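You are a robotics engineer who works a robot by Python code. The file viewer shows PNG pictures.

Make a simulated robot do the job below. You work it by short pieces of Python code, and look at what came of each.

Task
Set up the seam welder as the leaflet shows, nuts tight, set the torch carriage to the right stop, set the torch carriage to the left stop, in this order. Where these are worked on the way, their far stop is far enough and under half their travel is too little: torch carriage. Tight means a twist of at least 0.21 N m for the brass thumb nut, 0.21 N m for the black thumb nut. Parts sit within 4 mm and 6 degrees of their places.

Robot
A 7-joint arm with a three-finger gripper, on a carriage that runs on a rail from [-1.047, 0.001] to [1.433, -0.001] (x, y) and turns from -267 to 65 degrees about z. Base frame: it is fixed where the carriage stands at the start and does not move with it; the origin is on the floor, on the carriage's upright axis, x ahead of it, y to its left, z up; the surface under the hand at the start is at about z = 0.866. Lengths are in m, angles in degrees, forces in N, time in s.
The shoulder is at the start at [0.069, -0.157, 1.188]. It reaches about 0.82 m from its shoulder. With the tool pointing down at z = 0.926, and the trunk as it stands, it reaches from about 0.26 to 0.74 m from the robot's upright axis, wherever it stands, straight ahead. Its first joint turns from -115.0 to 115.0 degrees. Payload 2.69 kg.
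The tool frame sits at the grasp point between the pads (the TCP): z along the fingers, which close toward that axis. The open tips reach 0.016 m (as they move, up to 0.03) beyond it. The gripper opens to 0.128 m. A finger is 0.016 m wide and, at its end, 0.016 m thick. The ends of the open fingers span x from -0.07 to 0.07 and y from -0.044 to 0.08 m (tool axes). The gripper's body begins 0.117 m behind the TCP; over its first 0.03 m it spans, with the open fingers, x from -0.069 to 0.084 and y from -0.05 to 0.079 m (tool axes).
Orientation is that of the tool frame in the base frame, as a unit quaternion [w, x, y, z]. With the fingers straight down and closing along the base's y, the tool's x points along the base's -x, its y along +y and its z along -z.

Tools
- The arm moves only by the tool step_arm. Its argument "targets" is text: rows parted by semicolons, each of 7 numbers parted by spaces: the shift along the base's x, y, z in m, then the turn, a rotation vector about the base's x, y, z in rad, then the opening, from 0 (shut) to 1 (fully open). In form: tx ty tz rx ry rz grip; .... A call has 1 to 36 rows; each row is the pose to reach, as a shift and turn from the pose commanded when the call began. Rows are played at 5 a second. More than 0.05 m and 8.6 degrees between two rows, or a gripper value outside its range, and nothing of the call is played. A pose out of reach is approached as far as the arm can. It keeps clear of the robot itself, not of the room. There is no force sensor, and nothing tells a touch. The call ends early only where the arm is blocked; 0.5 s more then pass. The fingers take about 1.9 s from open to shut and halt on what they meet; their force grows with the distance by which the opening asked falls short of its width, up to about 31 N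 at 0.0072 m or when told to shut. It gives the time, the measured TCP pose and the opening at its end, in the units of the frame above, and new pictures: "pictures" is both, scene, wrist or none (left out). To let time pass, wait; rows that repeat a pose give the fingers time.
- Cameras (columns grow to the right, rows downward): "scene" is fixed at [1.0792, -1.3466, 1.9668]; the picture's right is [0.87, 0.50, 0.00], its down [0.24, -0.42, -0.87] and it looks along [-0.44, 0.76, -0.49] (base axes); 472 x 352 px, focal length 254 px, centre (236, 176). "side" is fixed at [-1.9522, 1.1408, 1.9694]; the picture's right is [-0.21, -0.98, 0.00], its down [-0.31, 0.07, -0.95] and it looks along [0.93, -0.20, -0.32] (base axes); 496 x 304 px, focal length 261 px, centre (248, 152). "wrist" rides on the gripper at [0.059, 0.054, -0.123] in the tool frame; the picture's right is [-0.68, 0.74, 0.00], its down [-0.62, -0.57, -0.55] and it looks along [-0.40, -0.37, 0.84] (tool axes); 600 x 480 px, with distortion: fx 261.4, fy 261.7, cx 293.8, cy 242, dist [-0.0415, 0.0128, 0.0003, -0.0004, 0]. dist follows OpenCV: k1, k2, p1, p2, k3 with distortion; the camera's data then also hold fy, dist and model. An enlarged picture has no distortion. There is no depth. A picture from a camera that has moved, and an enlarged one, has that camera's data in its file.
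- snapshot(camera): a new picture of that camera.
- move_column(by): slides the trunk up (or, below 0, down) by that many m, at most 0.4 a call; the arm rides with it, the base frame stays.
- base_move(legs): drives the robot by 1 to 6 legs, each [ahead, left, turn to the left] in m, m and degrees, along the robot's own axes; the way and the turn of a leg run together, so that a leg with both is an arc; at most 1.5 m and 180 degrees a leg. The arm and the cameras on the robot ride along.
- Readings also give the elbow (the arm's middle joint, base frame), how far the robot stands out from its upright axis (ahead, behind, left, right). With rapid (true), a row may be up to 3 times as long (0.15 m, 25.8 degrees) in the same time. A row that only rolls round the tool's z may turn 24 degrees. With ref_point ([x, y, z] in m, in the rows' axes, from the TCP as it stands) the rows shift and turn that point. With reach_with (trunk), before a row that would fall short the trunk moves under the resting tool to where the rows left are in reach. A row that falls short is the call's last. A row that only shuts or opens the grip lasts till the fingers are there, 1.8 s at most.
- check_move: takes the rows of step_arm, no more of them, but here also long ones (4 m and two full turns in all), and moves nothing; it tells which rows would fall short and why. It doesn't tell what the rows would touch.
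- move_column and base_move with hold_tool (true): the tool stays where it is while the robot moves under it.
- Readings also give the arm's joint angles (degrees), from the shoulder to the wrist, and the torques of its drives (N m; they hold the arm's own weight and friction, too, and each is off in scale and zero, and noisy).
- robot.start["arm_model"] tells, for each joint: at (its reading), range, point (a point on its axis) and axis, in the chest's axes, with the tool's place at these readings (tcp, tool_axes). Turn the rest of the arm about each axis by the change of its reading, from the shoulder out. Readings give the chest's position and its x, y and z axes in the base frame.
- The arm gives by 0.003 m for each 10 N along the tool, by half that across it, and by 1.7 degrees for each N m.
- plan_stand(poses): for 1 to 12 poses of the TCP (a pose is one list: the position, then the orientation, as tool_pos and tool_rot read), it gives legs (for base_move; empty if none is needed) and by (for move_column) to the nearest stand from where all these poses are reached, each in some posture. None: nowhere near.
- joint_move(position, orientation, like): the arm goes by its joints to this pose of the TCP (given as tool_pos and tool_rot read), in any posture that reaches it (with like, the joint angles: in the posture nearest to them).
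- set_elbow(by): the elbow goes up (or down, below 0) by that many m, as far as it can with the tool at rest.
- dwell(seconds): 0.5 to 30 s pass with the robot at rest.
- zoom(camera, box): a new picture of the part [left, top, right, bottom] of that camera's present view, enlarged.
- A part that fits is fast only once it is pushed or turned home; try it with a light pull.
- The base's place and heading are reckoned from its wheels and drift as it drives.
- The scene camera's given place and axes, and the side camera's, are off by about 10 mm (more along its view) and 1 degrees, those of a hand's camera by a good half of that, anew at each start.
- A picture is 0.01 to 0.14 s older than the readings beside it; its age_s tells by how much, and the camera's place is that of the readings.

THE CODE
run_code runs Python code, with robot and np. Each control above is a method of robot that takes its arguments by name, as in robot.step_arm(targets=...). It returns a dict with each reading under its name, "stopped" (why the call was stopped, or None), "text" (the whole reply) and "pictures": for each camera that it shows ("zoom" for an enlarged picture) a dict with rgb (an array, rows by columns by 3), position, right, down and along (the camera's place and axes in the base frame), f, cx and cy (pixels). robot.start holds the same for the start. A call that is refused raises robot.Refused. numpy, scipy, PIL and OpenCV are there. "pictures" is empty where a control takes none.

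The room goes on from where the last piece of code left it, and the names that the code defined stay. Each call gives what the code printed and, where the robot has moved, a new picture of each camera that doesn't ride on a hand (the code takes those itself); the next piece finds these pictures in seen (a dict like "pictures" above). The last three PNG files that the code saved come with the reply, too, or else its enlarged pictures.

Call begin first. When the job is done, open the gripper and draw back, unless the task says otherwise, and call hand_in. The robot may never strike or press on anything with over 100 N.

Request:
begin()

```text
The code runs in /workdir/runs/start0.
time: 0.0
tool_pos: [0.0884, -0.4186, 1.1271]
tool_rot: [-0.001, 0.0, 1.0, 0.0]
gripper_width: 0.1281
joint angles: [86.6, -0.7, 1.6, 118.6, -19.4, 70.3, -105.4]
joint torques: [0.01, 1.56, -8.21, -4.83, 0.07, 0.04, 0.12]
elbow: [0.0718, -0.199, 1.494]
trunk travel left (down, up): [-0.825, 0.165]
robot x, y, heading: [-0.0017, -0.0007, 0.0]
stands out: [1.643, 1.257, 0.218, 0.469]
chest position: [0.0011, 0.0011, 1.2074]
chest axes: [[1.0, 0.0, 0.0], [0.0, 1.0, 0.0], [0.0, 0.0, 1.0]]
at 0 s; pictures: scene, side
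```

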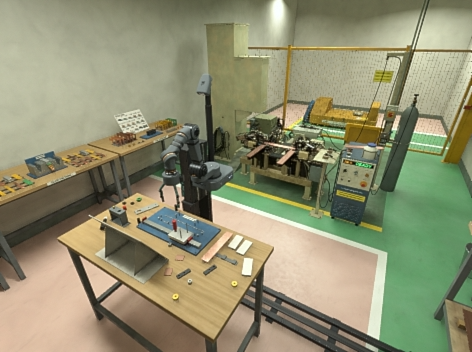

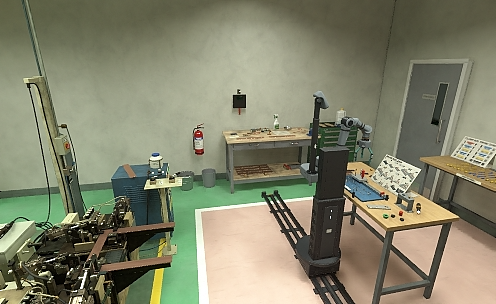

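```python
from PIL import Image
print(robot.start.keys())
print(robot.start['arm_model'])
def save(p,name,scale=1):
    im=Image.fromarray(p['rgb'])
    if scale!=1: im=im.resize((int(im.width*scale),int(im.height*scale)),Image.LANCZOS)
    im.save(name)
r=robot.zoom(camera='scene',box=[80,180,280,330]); save(r['pictures']['zoom'],'a.png')
print({k:(v if k!='rgb' else v.shape) for k,v in r['pictures']['zoom'].items()})
r=robot.zoom(camera='side',box=[335,140,455,235]); save(r['pictures']['zoom'],'b.png')
r=robot.snapshot(camera='wrist'); save(r['pictures']['wrist'],'c.png',2)
print({k:(v if k!='rgb' else v.shape) for k,v in r['pictures']['wrist'].items()})
print(r['text'])
```

```text
dict_keys(['stopped', 'text', 'time', 'tool_pos', 'tool_rot', 'gripper_width', 'joint angles', 'joint torques', 'elbow', 'trunk travel left (down, up)', 'robot x, y, heading', 'stands out', 'chest position', 'chest axes', 'pictures', 'arm_model'])
{'at': [86.62, -0.66, 1.6, 118.61, -19.4, 70.29, -105.35], 'range': [[-112.0, 112.0], [-135.0, 135.0], [-18.0, 155.0], [2.0, 147.0], [-164.0, 164.0], [-164.0, 164.0], [-172.0, 172.0]], 'point': [[0.06, 0.0, -0.1], [0.0693, -0.1567, -0.02], [0.0693, -0.1567, 0.0], [0.0723, -0.1997, 0.2861], [0.0781, -0.2817, 0.2789], [0.0877, -0.4183, 0.1992], [0.0877, -0.4183, 0.1292]], 'axis': [[0.0, 0.0, -1.0], [0.0, 0.0, -1.0], [0.9975, 0.0704, 0.0], [0.9975, 0.0704, 0.0], [0.0609, -0.8621, -0.5031], [0.835, -0.2293, -0.5002], [0.0, 0.0, -1.0]], 'slides': [False, False, False, False, False, False, False], 'tcp': [0.0877, -0.4183, -0.0808], 'tool_axes': [[-1.0, 0.0001, 0.0], [0.0001, 1.0, 0.0], [0.0, 0.0, -1.0]]}
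{'position': array([ 1.0792, -1.3466,  1.9668]), 'right': array([0.8654, 0.501 , 0.    ]), 'down': array([ 0.244 , -0.4214, -0.8734]), 'along': array([-0.4376,  0.7559, -0.4869]), 'f': 595.6, 'cx': 367.4, 'cy': -9.4, 'age_s': 0.054, 'rgb': (352, 472, 3)}
{'position': array([ 0.0293, -0.363 ,  1.2522]), 'right': array([0.6771, 0.7359, 0.    ]), 'down': array([ 0.615, -0.566,  0.549]), 'along': array([ 0.404 , -0.3717, -0.8358]), 'f': 261.4, 'cx': 293.8, 'cy': 242.0, 'fy': 261.7, 'dist': array([-0.0415,  0.0128,  0.0003, -0.0004,  0.    ]), 'model': 'radial', 'age_s': 0.021, 'rgb': (480, 600, 3)}
taken
at 0 s; pictures: a.png, b.png, c.png
```

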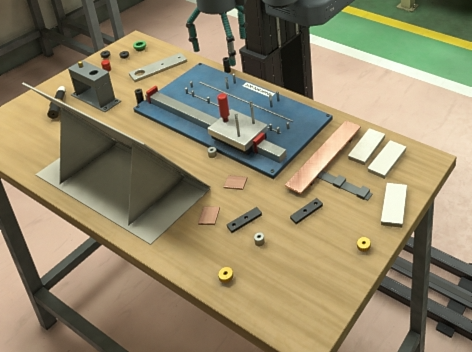

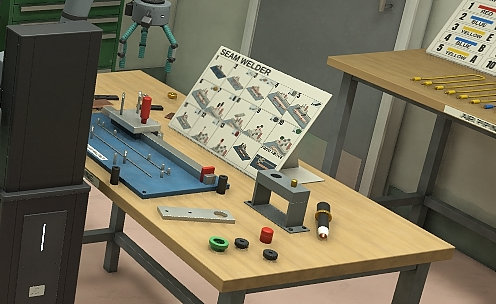

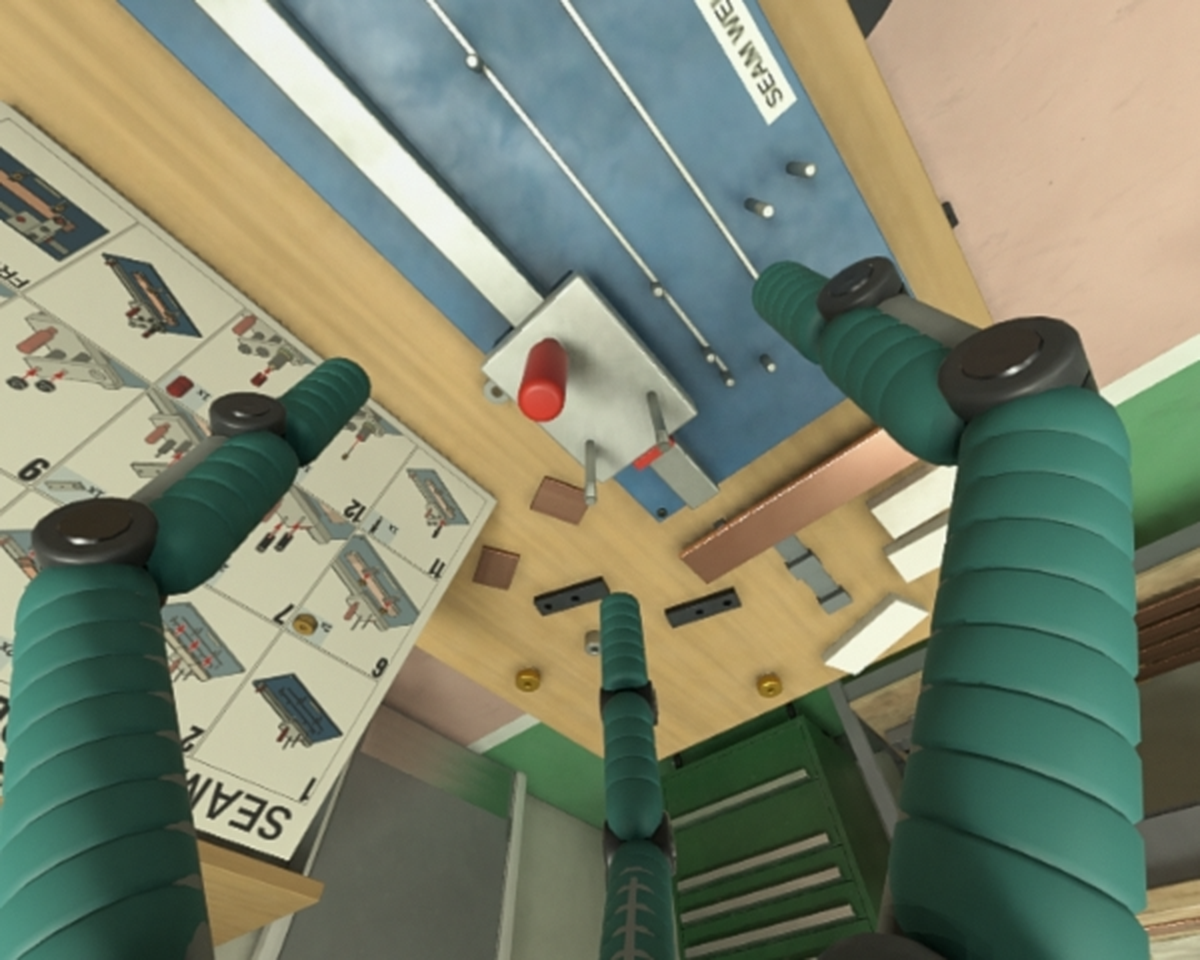

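```python
import cv2, json
from scipy.spatial.transform import Rotation as Rot
np.set_printoptions(precision=4,suppress=True,linewidth=150)
def ray(p,u,v):
    if 'dist' in p and p.get('dist') is not None:
        K=np.array([[p['f'],0,p['cx']],[0,p.get('fy',p['f']),p['cy']],[0,0,1.]])
        x,y=cv2.undistortPoints(np.array([[[u,v]]],float),K,np.array(p['dist'],float)).ravel()
    else:
        x=(u-p['cx'])/p['f']; y=(v-p['cy'])/p.get('fy',p['f'])
    d=x*np.array(p['right'])+y*np.array(p['down'])+np.array(p['along'])
    return np.array(p['position']),d/np.linalg.norm(d)
def onz(p,u,v,z):
    o,d=ray(p,u,v); return o+d*(z-o[2])/d[2]
def proj(p,X):
    X=np.atleast_2d(X)-np.array(p['position'])
    x=X@p['right']/(X@p['along']); y=X@p['down']/(X@p['along'])
    if 'dist' in p and p.get('dist') is not None:
        k1,k2,p1,p2,k3=p['dist']; r2=x*x+y*y
        c=1+k1*r2+k2*r2*r2+k3*r2**3
        x,y=x*c+2*p1*x*y+p2*(r2+2*x*x), y*c+p1*(r2+2*y*y)+2*p2*x*y
    return np.stack([x*p['f']+p['cx'],y*p.get('fy',p['f'])+p['cy']],1)
def tri(obs):
    A=np.zeros((3,3));b=np.zeros(3);L=[]
    for p,u,v in obs:
        o,d=ray(p,u,v);M=np.eye(3)-np.outer(d,d);A+=M;b+=M@o;L.append((M,o))
    X=np.linalg.solve(A,b)
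    return X,[round(float(np.linalg.norm(M@(X-o))),4) for M,o in L]
w0=r['pictures']['wrist']
sc=robot.start['pictures']['scene']; sd=robot.start['pictures']['side']
zs=robot.zoom(camera='scene',box=[80,180,280,330])['pictures']['zoom']
zd=robot.zoom(camera='side',box=[335,140,455,235])['pictures']['zoom']
print('leaflet top right(+x)',tri([(w0,145,430),(zd,220,45)]))
print('leaflet bottom (+x)',tri([(w0,248,250),(zd,168,123)]))
print('leaflet top (-x)',tri([(zs,23,84),(zd,332,95)]))
for n,uv in dict(plateA=(199,63),plateB=(333,116),plateC=(273,177),plateD=(134,109),tabA=(428,156),tabB=(133,31),brass1=(225,275),brass2=(363,245),green=(140,46),torch=(55,102),stand=(90,100)).items():
    print(n,onz(zs,*uv,0.866))
z=robot.zoom(camera='side',box=[372,150,425,200])['pictures']['zoom']; save(z,'a.png',2)
z=robot.zoom(camera='wrist',box=[0,100,260,440])['pictures']['zoom']; save(z,'b.png',2)
print(z['rgb'].shape)
```

```text
leaflet top right(+x) (array([ 0.1735, -0.7435,  1.1168]), [0.0008, 0.0008])
leaflet bottom (+x) (array([ 0.1756, -0.6069,  0.8613]), [0.0033, 0.0033])
leaflet top (-x) (array([-0.1973, -0.7888,  1.0899]), [0.0102, 0.0102])
plateA [-0.1321 -0.3016  0.866 ]
plateB [ 0.3634 -0.2992  0.866 ]
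plateC [ 0.3575 -0.558   0.866 ]
plateD [-0.1344 -0.5537  0.866 ]
tabA [ 0.654  -0.3056  0.866 ]
tabB [-0.4559 -0.278   0.866 ]
brass1 [ 0.4362 -0.817   0.866 ]
brass2 [ 0.6443 -0.6141  0.866 ]
green [-0.3649 -0.3286  0.866 ]
torch [-0.3528 -0.6452  0.866 ]
stand [-0.2742 -0.5896  0.866 ]
(479, 600, 3)
at 0 s; pictures: a.png, b.png
```

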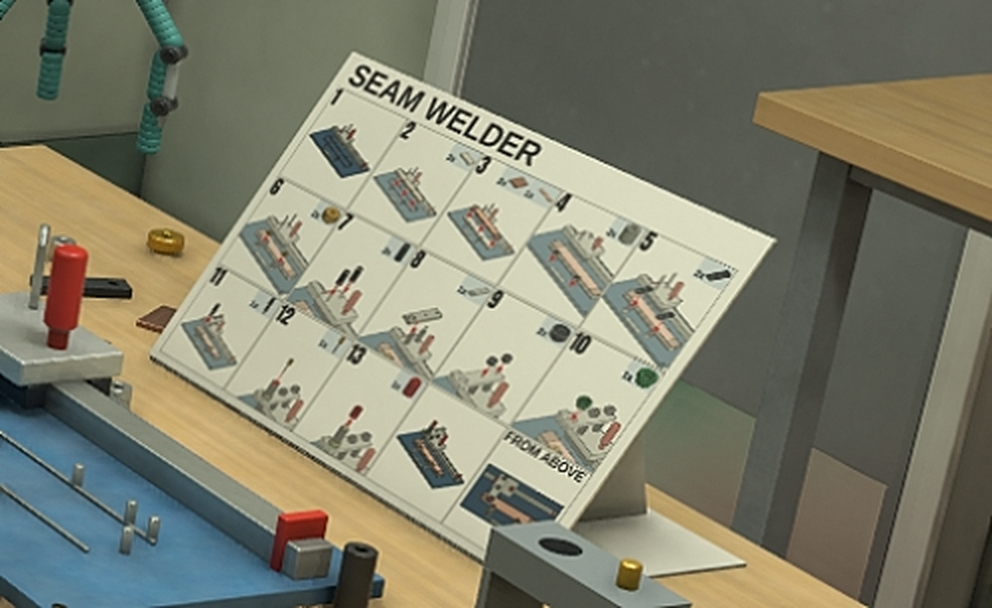

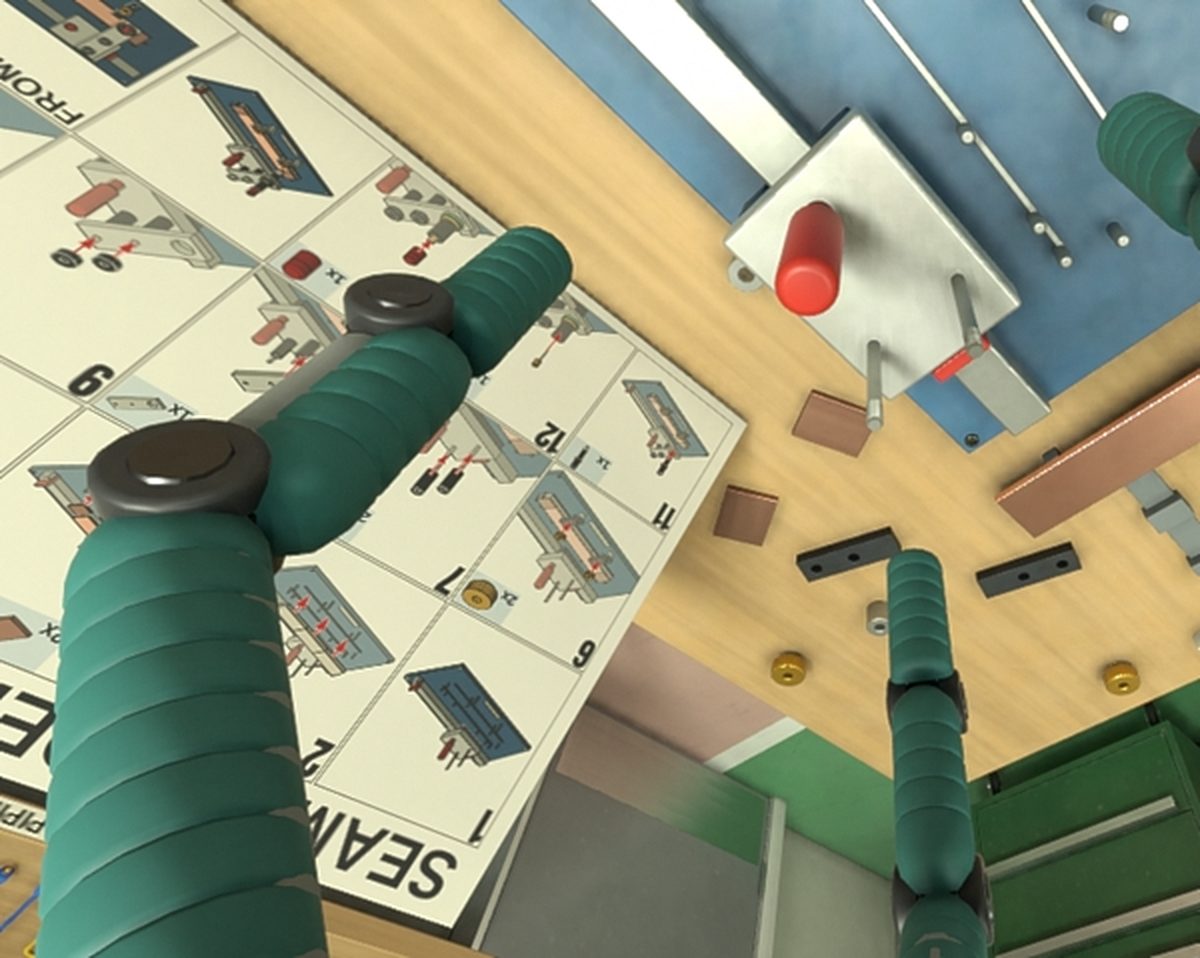

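```python
import time
def q2R(q): return Rot.from_quat([q[1],q[2],q[3],q[0]])
def R2q(R):
    x,y,z,w=R.as_quat(); return [float(w),float(x),float(y),float(z)]
R0=Rot.from_rotvec([0,np.pi,0])
def Rz(a): return Rot.from_euler('z',a,degrees=True)
def Rx(a): return Rot.from_euler('x',a,degrees=True)
def Ry(a): return Rot.from_euler('y',a,degrees=True)
def D(yaw): return Rz(yaw)*R0
class S: pass
S.last=robot.start; S.p=np.array(robot.start['tool_pos']); S.R=q2R(robot.start['tool_rot']); S.g=1.0
def upd(r,sync=False):
    S.last=r
    if sync: S.p=np.array(r['tool_pos']); S.R=q2R(r['tool_rot'])
def st(r=None):
    r=r or S.last
    Rm=q2R(r['tool_rot'])
    print('t %.1f'%r['time'],'pos',np.array(r['tool_pos']),'err mm',np.round((np.array(r['tool_pos'])-S.p)*1000,1),'rerr',np.round(np.degrees((Rm*S.R.inv()).as_rotvec()),2),'w',r['gripper_width'],'J',r['joint angles'],'stopped:',r['stopped'])
def rowstr(rows): return '; '.join(' '.join('%.5f'%v for v in row) for row in rows)
def mkrows(wps,step=0.04,astep=8.0):
    rows=[];p=S.p.copy();R=S.R;g=S.g
    for wp in wps:
        p1,R1,g1=wp[:3]
        p1=p if p1 is None else np.array(p1,float);R1=R if R1 is None else R1;g1=g if g1 is None else g1
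        s=wp[3] if len(wp)>3 else step
        dr=(R1*R.inv()).as_rotvec()
        n=max(1,int(np.ceil(np.linalg.norm(p1-p)/s-1e-9)),int(np.ceil(np.degrees(np.linalg.norm(dr))/astep-1e-9)))
        for i in range(1,n+1):
            rows.append((p+(p1-p)*i/n,Rot.from_rotvec(dr*i/n)*R,g1))
        p,R,g=p1,R1,g1
    return rows
def play(rows,verbose=True,**kw):
    for k in range(0,len(rows),36):
        ch=rows[k:k+36]
        txt=rowstr([list(p-S.p)+list((R*S.R.inv()).as_rotvec())+[g] for p,R,g in ch])
        r=robot.step_arm(targets=txt,**kw)
        S.p,S.R,S.g=ch[-1][0].copy(),ch[-1][1],ch[-1][2]
        upd(r)
        if r['stopped']:
            print('STOPPED',r['text']); st(r); upd(r,True); raise RuntimeError('stopped')
    if verbose: st(r)
    return r
def go(p=None,R=None,g=None,step=0.04,astep=8.0,verbose=True,**kw):
    return play(mkrows([(p,R,g)],step,astep),verbose,**kw)
def chk(wps):
    rows=[list(np.array(p)-S.p)+list((R*S.R.inv()).as_rotvec())+[S.g] for p,R in wps]
    print(robot.check_move(targets=rowstr(rows))['text'])
Rv=Rx(-30)*D(-47.4)
chk([([0,-0.42,1.15],D(-47.4)),([-0.02,-0.45,1.10],Rv)])
print(Rv.apply([0,0,1]),Rv.apply([0.059,0.054,-0.123]))
r=go([0,-0.42,1.15],D(-47.4))
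r=go([-0.02,-0.45,1.13],Rv)
print(r['text'])
w=robot.snapshot(camera='wrist')['pictures']['wrist'];save(w,'a.png',2)
```

```text
every row is in reach
[ 0.    -0.5   -0.866] [-0.0002  0.1308  0.0665]
t 1.7 pos [-0.0014 -0.4184  1.1488] err mm [-1.4  1.6 -1.2] rerr [-0.15 -0.06 -0.4 ] w 0.1281 J [90.3, 12.6, 1.2, 113.2, -21.8, 77.3, -77.1] stopped: None
t 3.0 pos [-0.0196 -0.4491  1.1304] err mm [0.4 0.9 0.4] rerr [ 0.04  0.08 -0.12] w 0.1281 J [97.9, 12.9, -14.5, 144.2, 18.8, 27.8, -91.6] stopped: None
time: 3.0
tool_pos: [-0.0196, -0.4491, 1.1304]
tool_rot: [0.103, 0.389, 0.884, -0.237]
gripper_width: 0.1281
joint angles: [97.9, 12.9, -14.5, 144.2, 18.8, 27.8, -91.6]
joint torques: [-0.01, 1.77, -5.12, -5.42, 0.3, -0.44, 0.11]
elbow: [0.0504, -0.1184, 1.4934]
joints allow a turn about the tool's z of: [290.0, -60.0]
trunk travel left (down, up): [-0.825, 0.165]
robot x, y, heading: [-0.0017, -0.0007, 0.0]
stands out: [1.643, 1.257, 0.218, 0.526]
chest position: [-0.0004, -0.0006, 1.2069]
chest axes: [[1.0, 0.0, -0.0002], [0.0, 1.0, -0.0001], [0.0002, 0.0001, 1.0]]
at 3 s; pictures: scene, side, a.png
```

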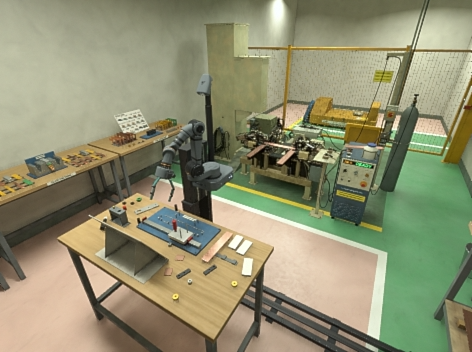

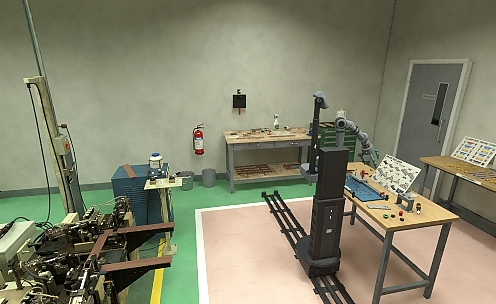

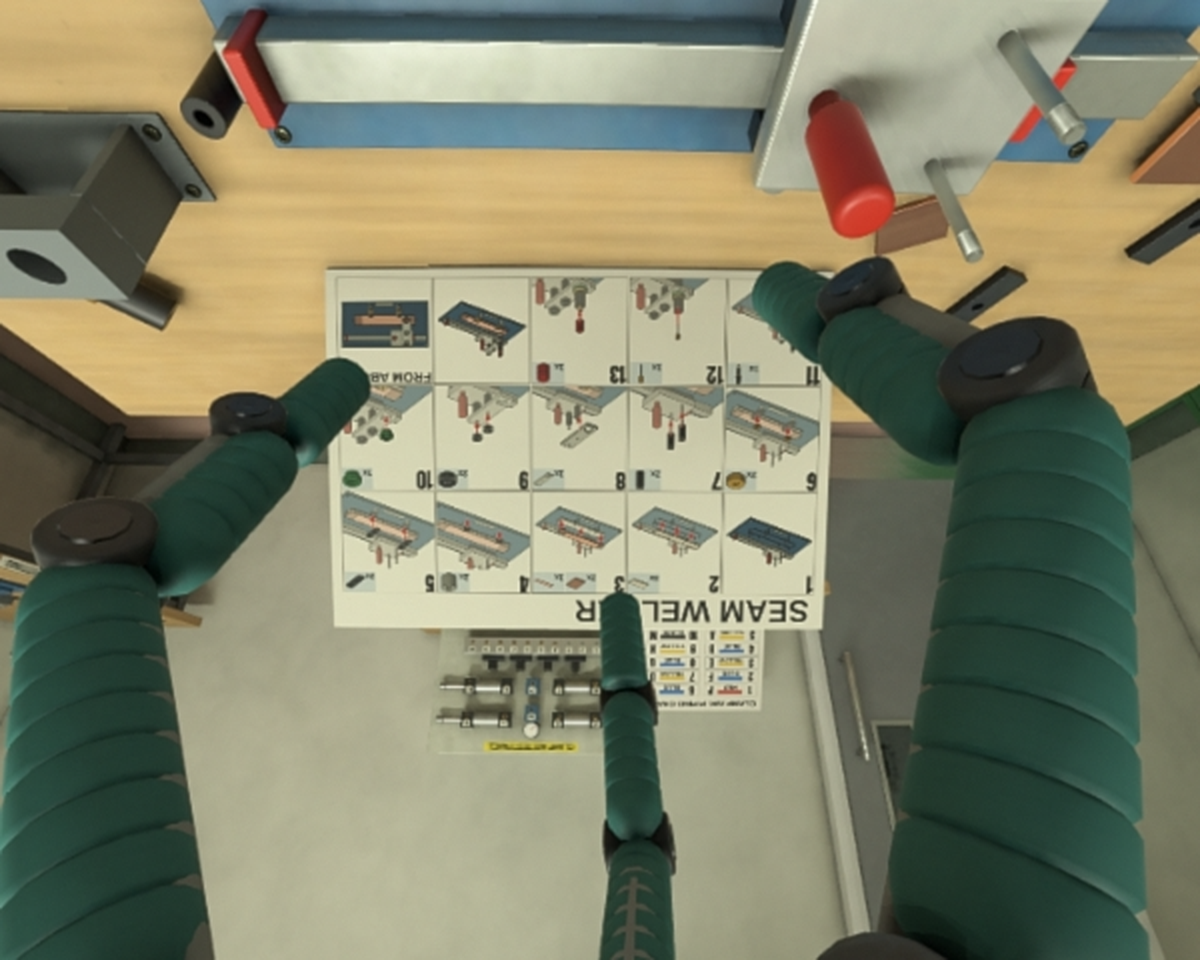

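```python
r=go([-0.03,-0.56,1.13],Rx(-38)*D(-47.4))
w=robot.snapshot(camera='wrist')['pictures']['wrist'];
Image.fromarray(w['rgb'][::-1,::-1]).resize((1200,960),Image.LANCZOS).save('a.png')
```

```text
t 4.7 pos [-0.03   -0.5599  1.1308] err mm [0.  0.1 0.8] rerr [-0.04  0.13 -0.03] w 0.1281 J [99.5, 5.9, 3.7, 131.9, 48.5, 13.8, -109.7] stopped: None
at 5 s; pictures: scene, side, a.png
```

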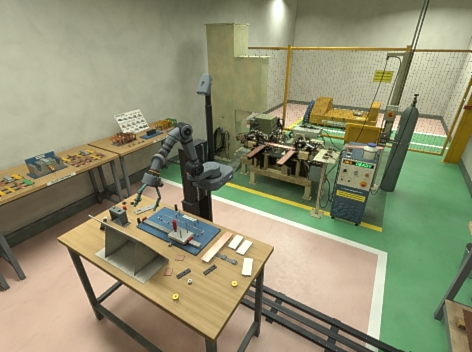

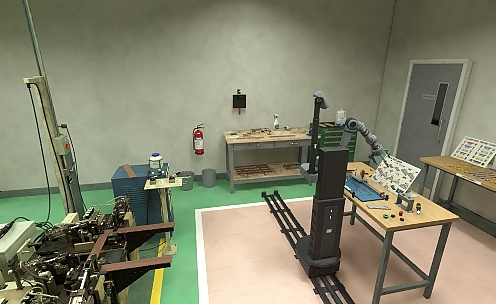

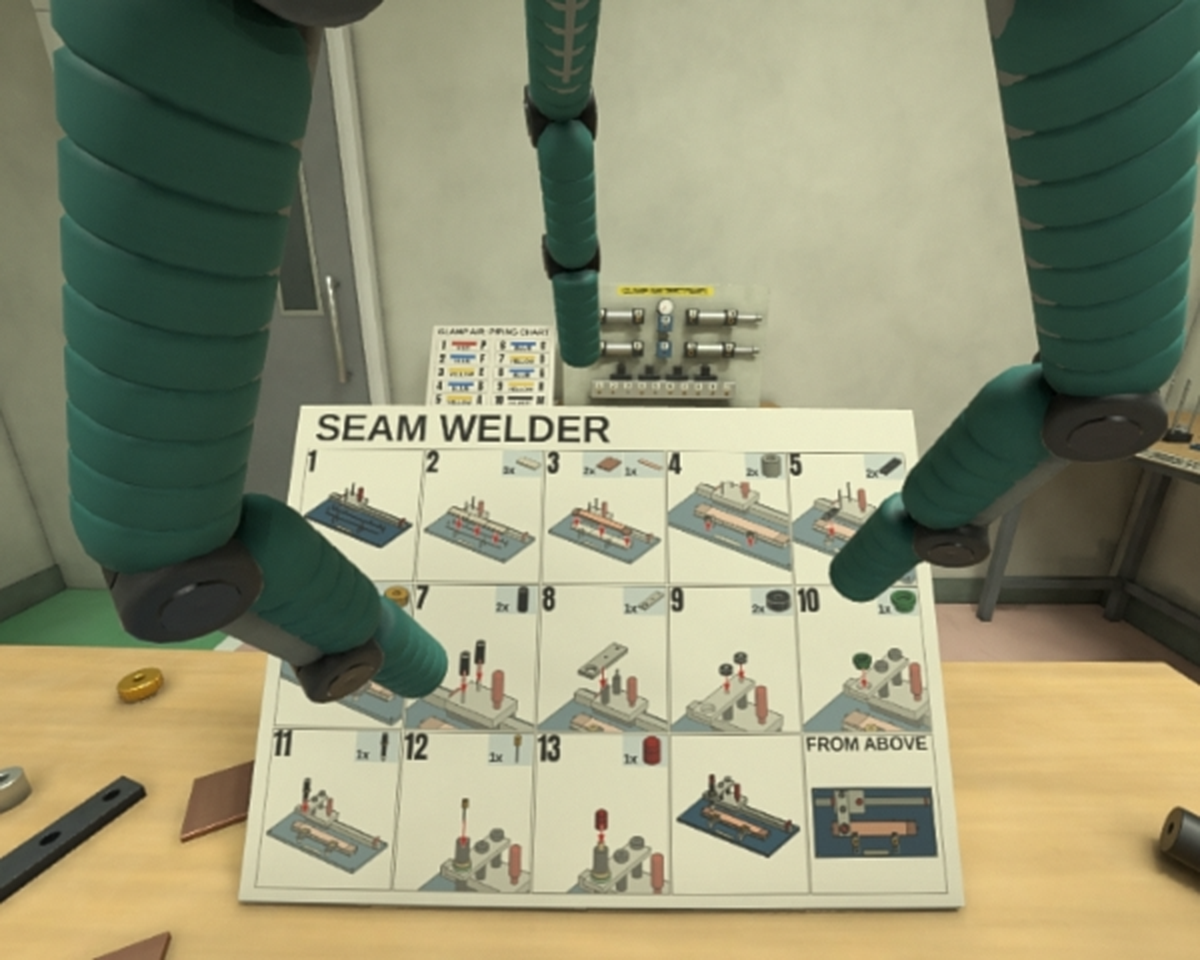

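```python
def zflip(cx,cy,hw,name,scale=1.8):
    # centre in the flipped 1200x960 picture
    u=600-cx/2; v=480-cy/2
    z=robot.zoom(camera='wrist',box=[u-hw,v-hw*0.8,u+hw,v+hw*0.8])['pictures']['zoom']
    im=Image.fromarray(z['rgb'][::-1,::-1]); im.resize((int(im.width*scale),int(im.height*scale)),Image.LANCZOS).save(name)
    return z
zflip(360,515,42,'a.png');zflip(480,515,42,'b.png');zflip(605,515,42,'c.png')
```

```text
at 5 s; pictures: a.png, b.png, c.png
```

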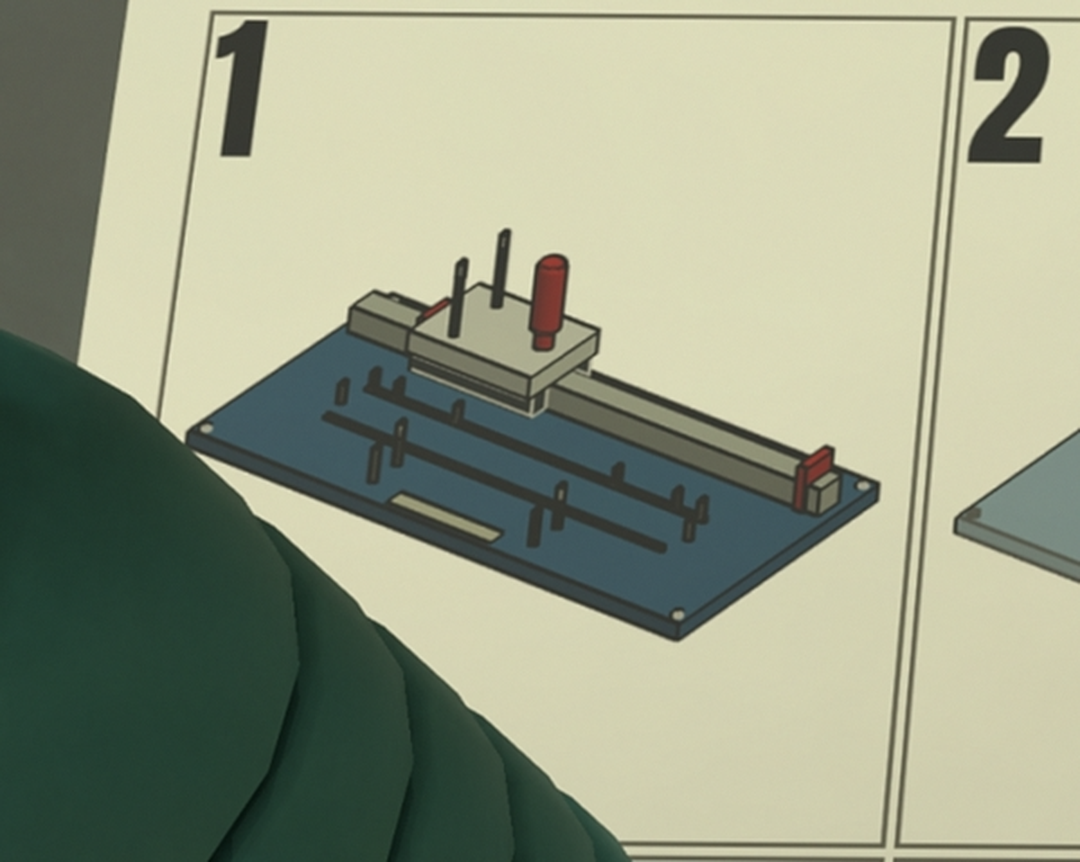

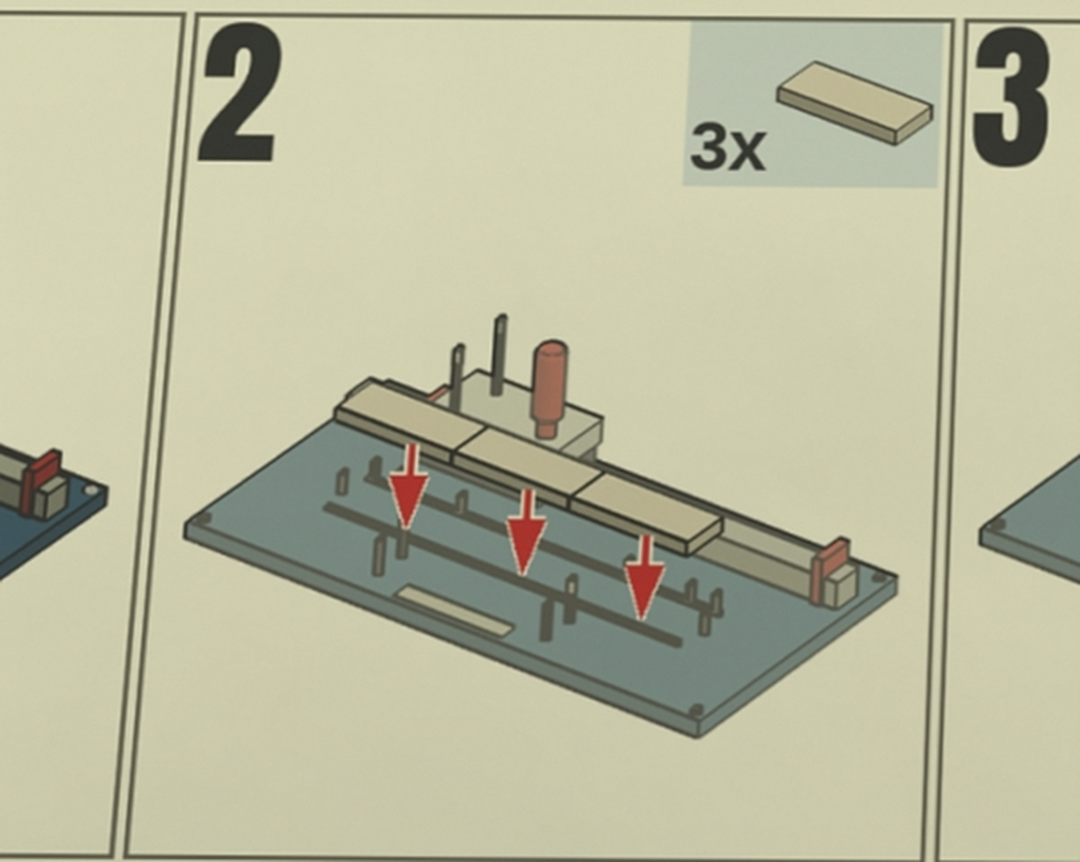

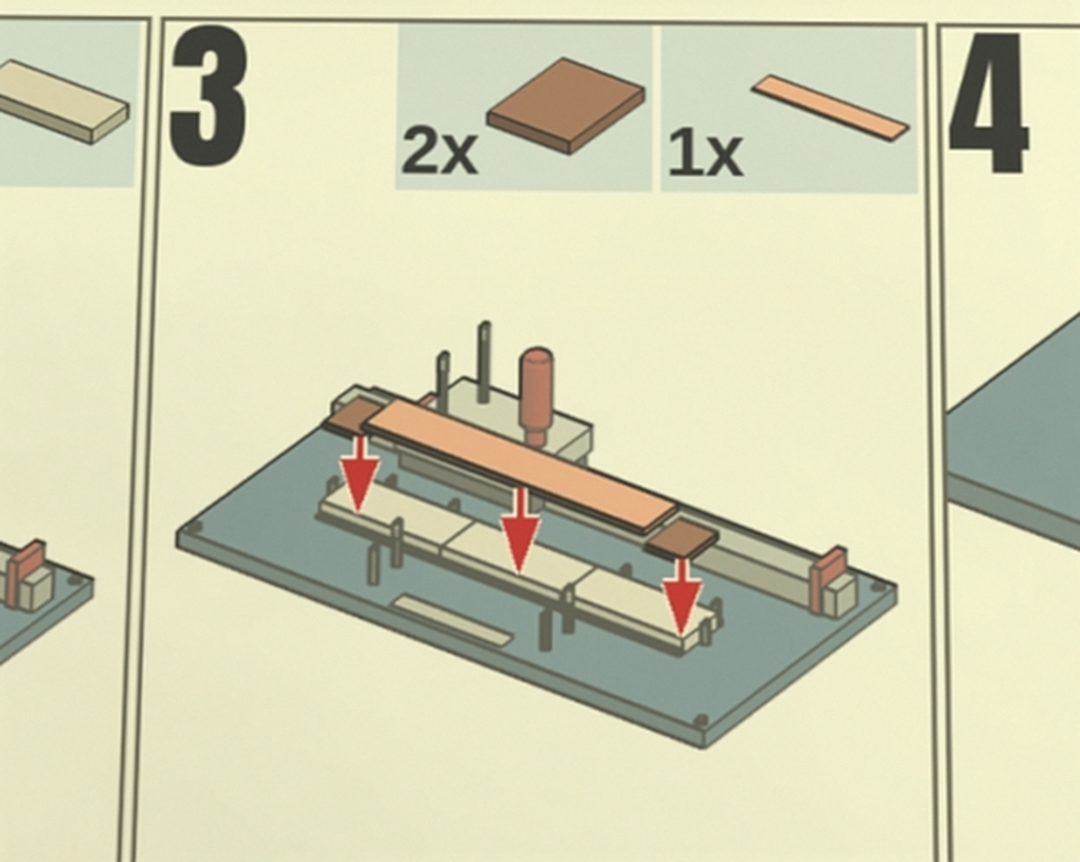

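```python
zflip(730,515,42,'a.png');zflip(475,658,48,'b.png');zflip(605,658,48,'c.png')
```

```text
at 5 s; pictures: a.png, b.png, c.png
```

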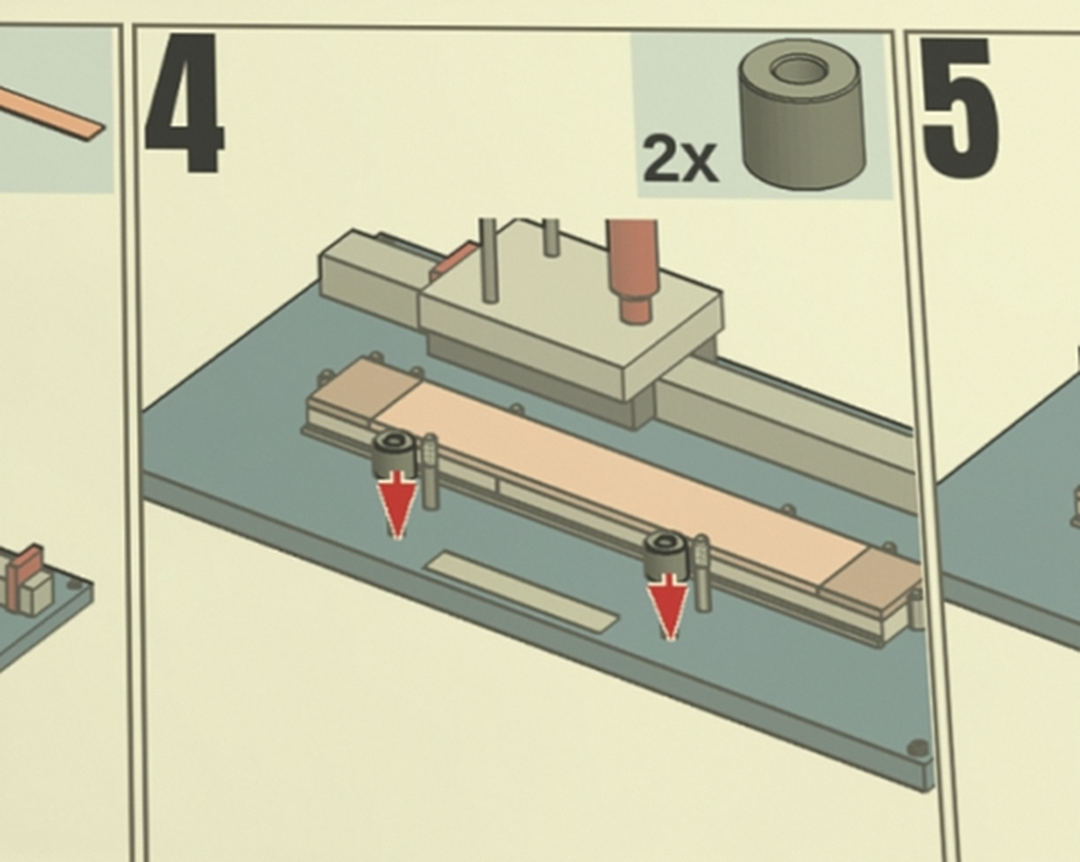

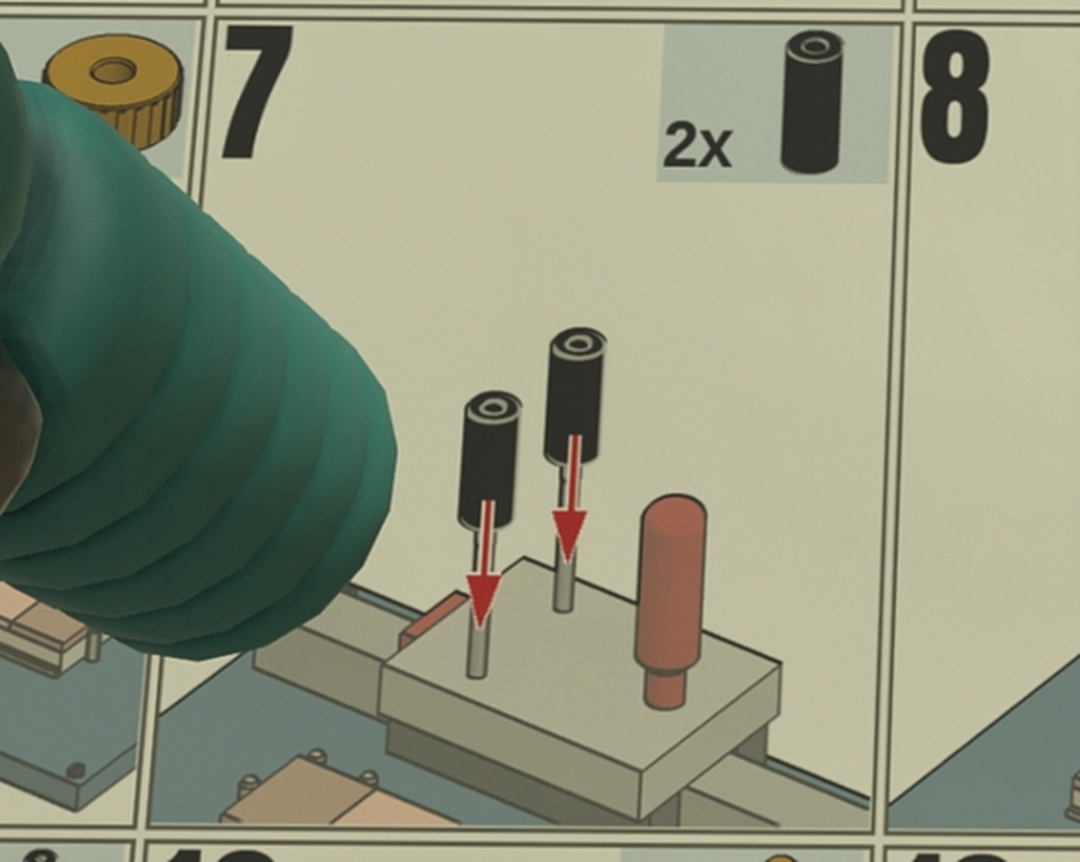

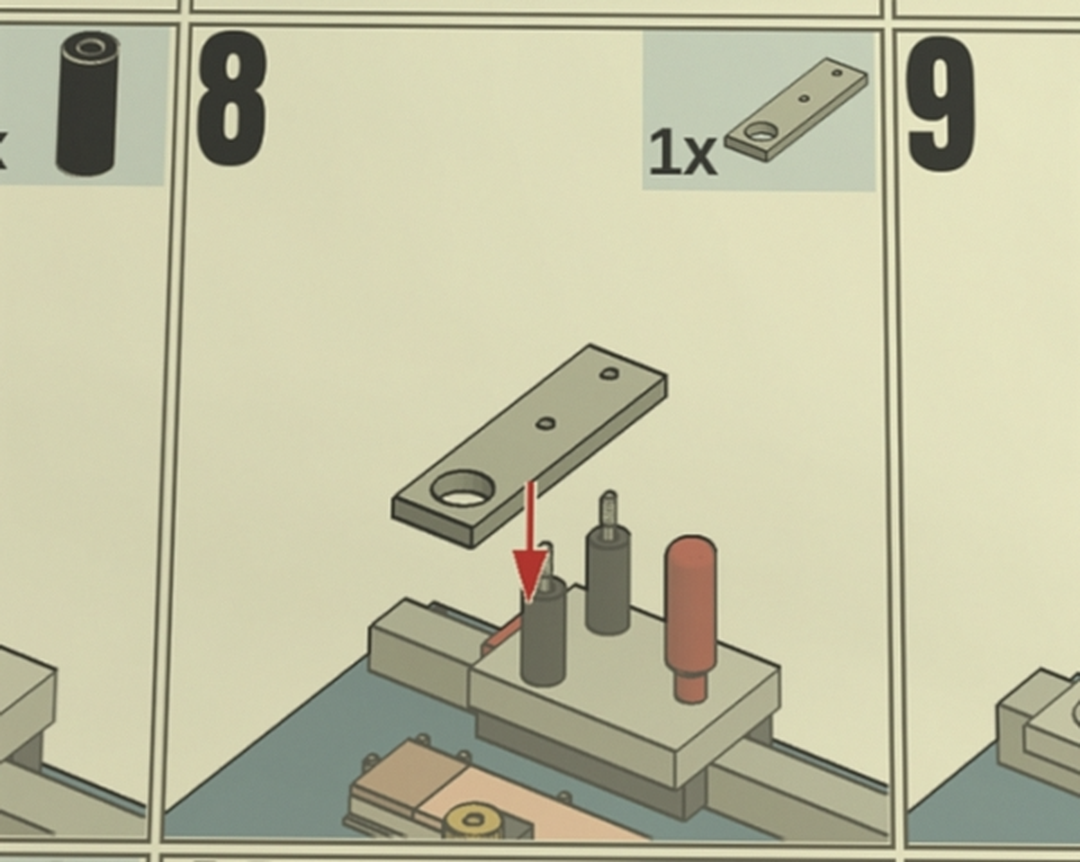

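```python
zflip(735,658,48,'a.png');zflip(865,658,48,'b.png');zflip(330,810,50,'c.png')
```

```text
at 5 s; pictures: a.png, b.png, c.png
```

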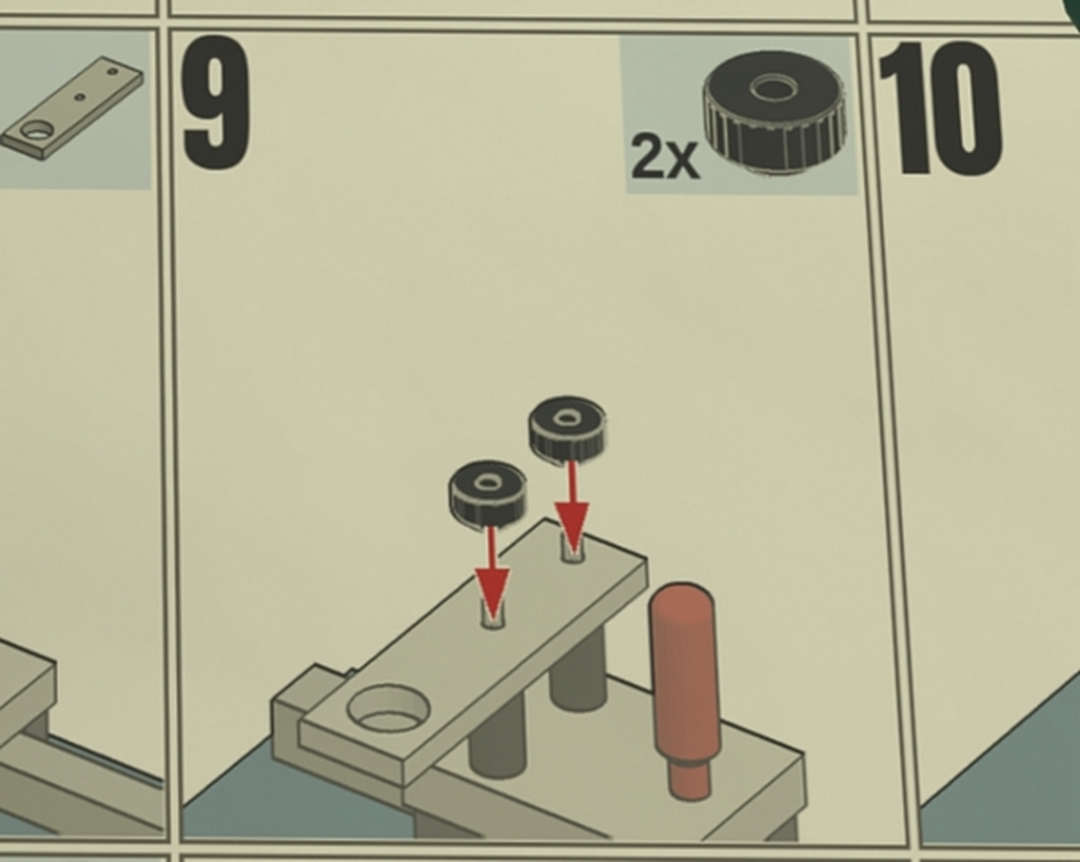

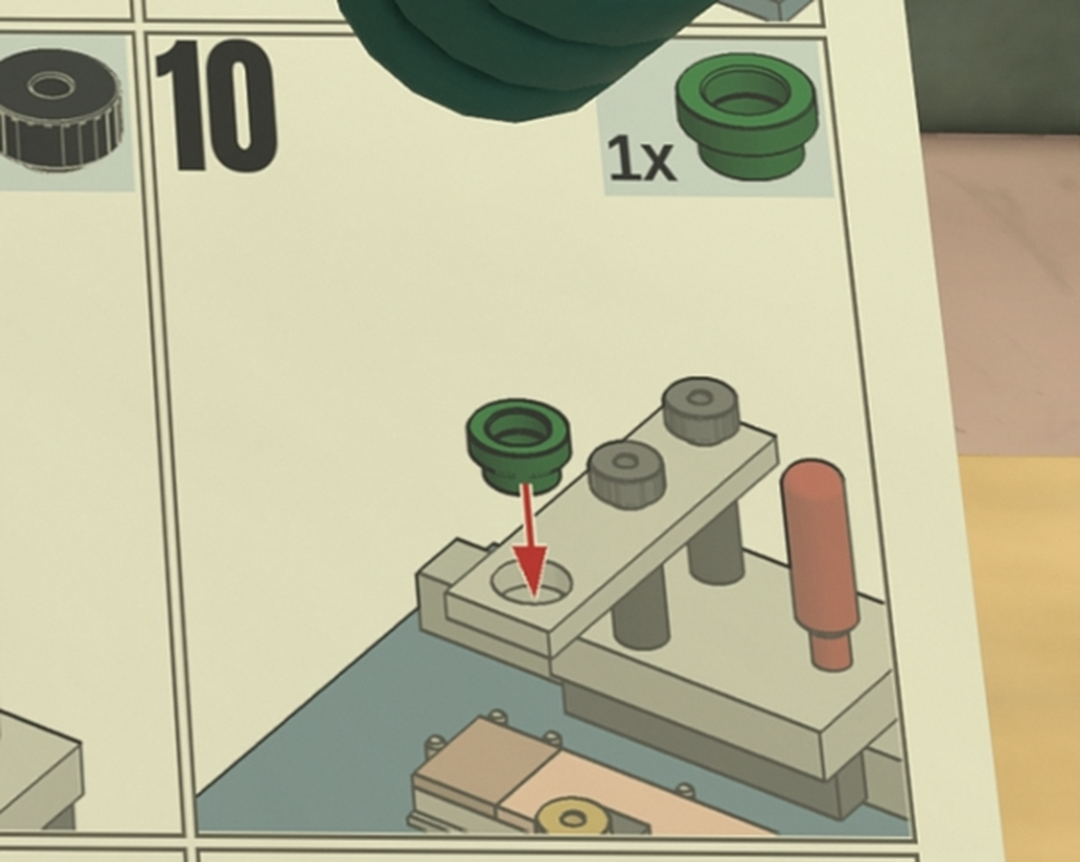

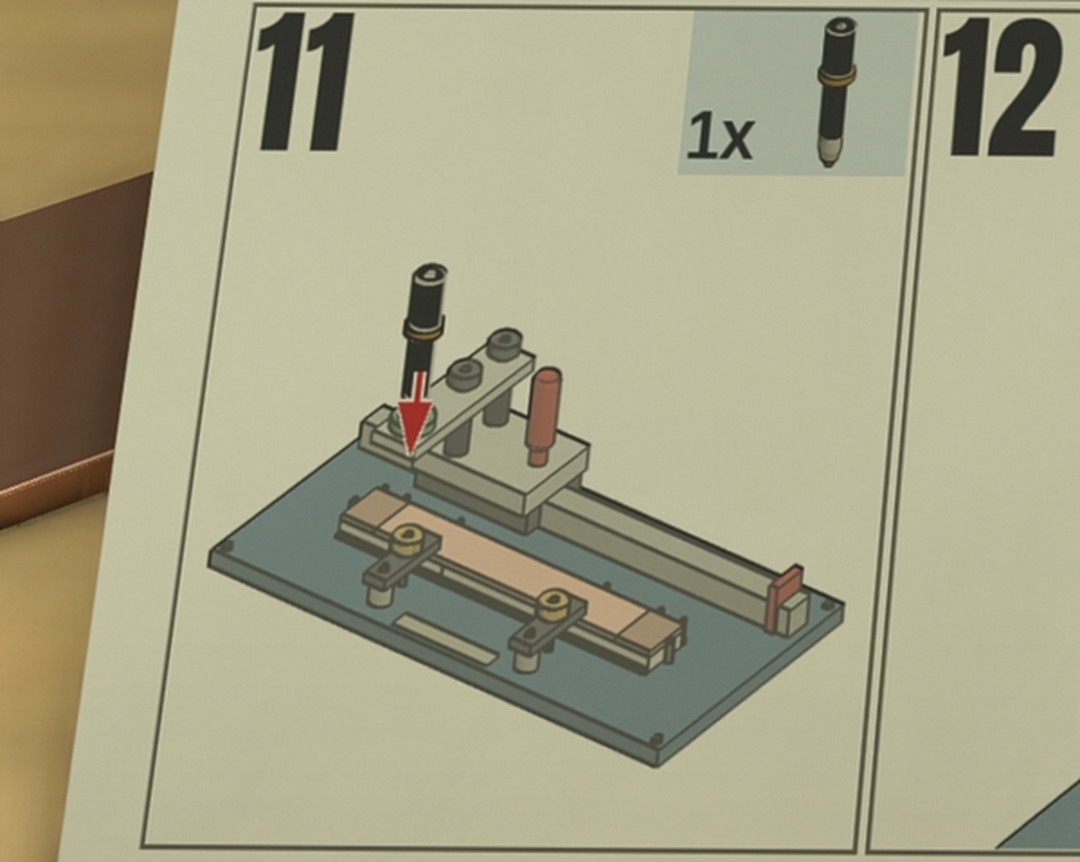

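```python
zflip(535,812,72,'a.png',2);zflip(738,815,36,'b.png');zflip(873,820,34,'c.png',2)
```

```text
at 5 s; pictures: a.png, b.png, c.png
```

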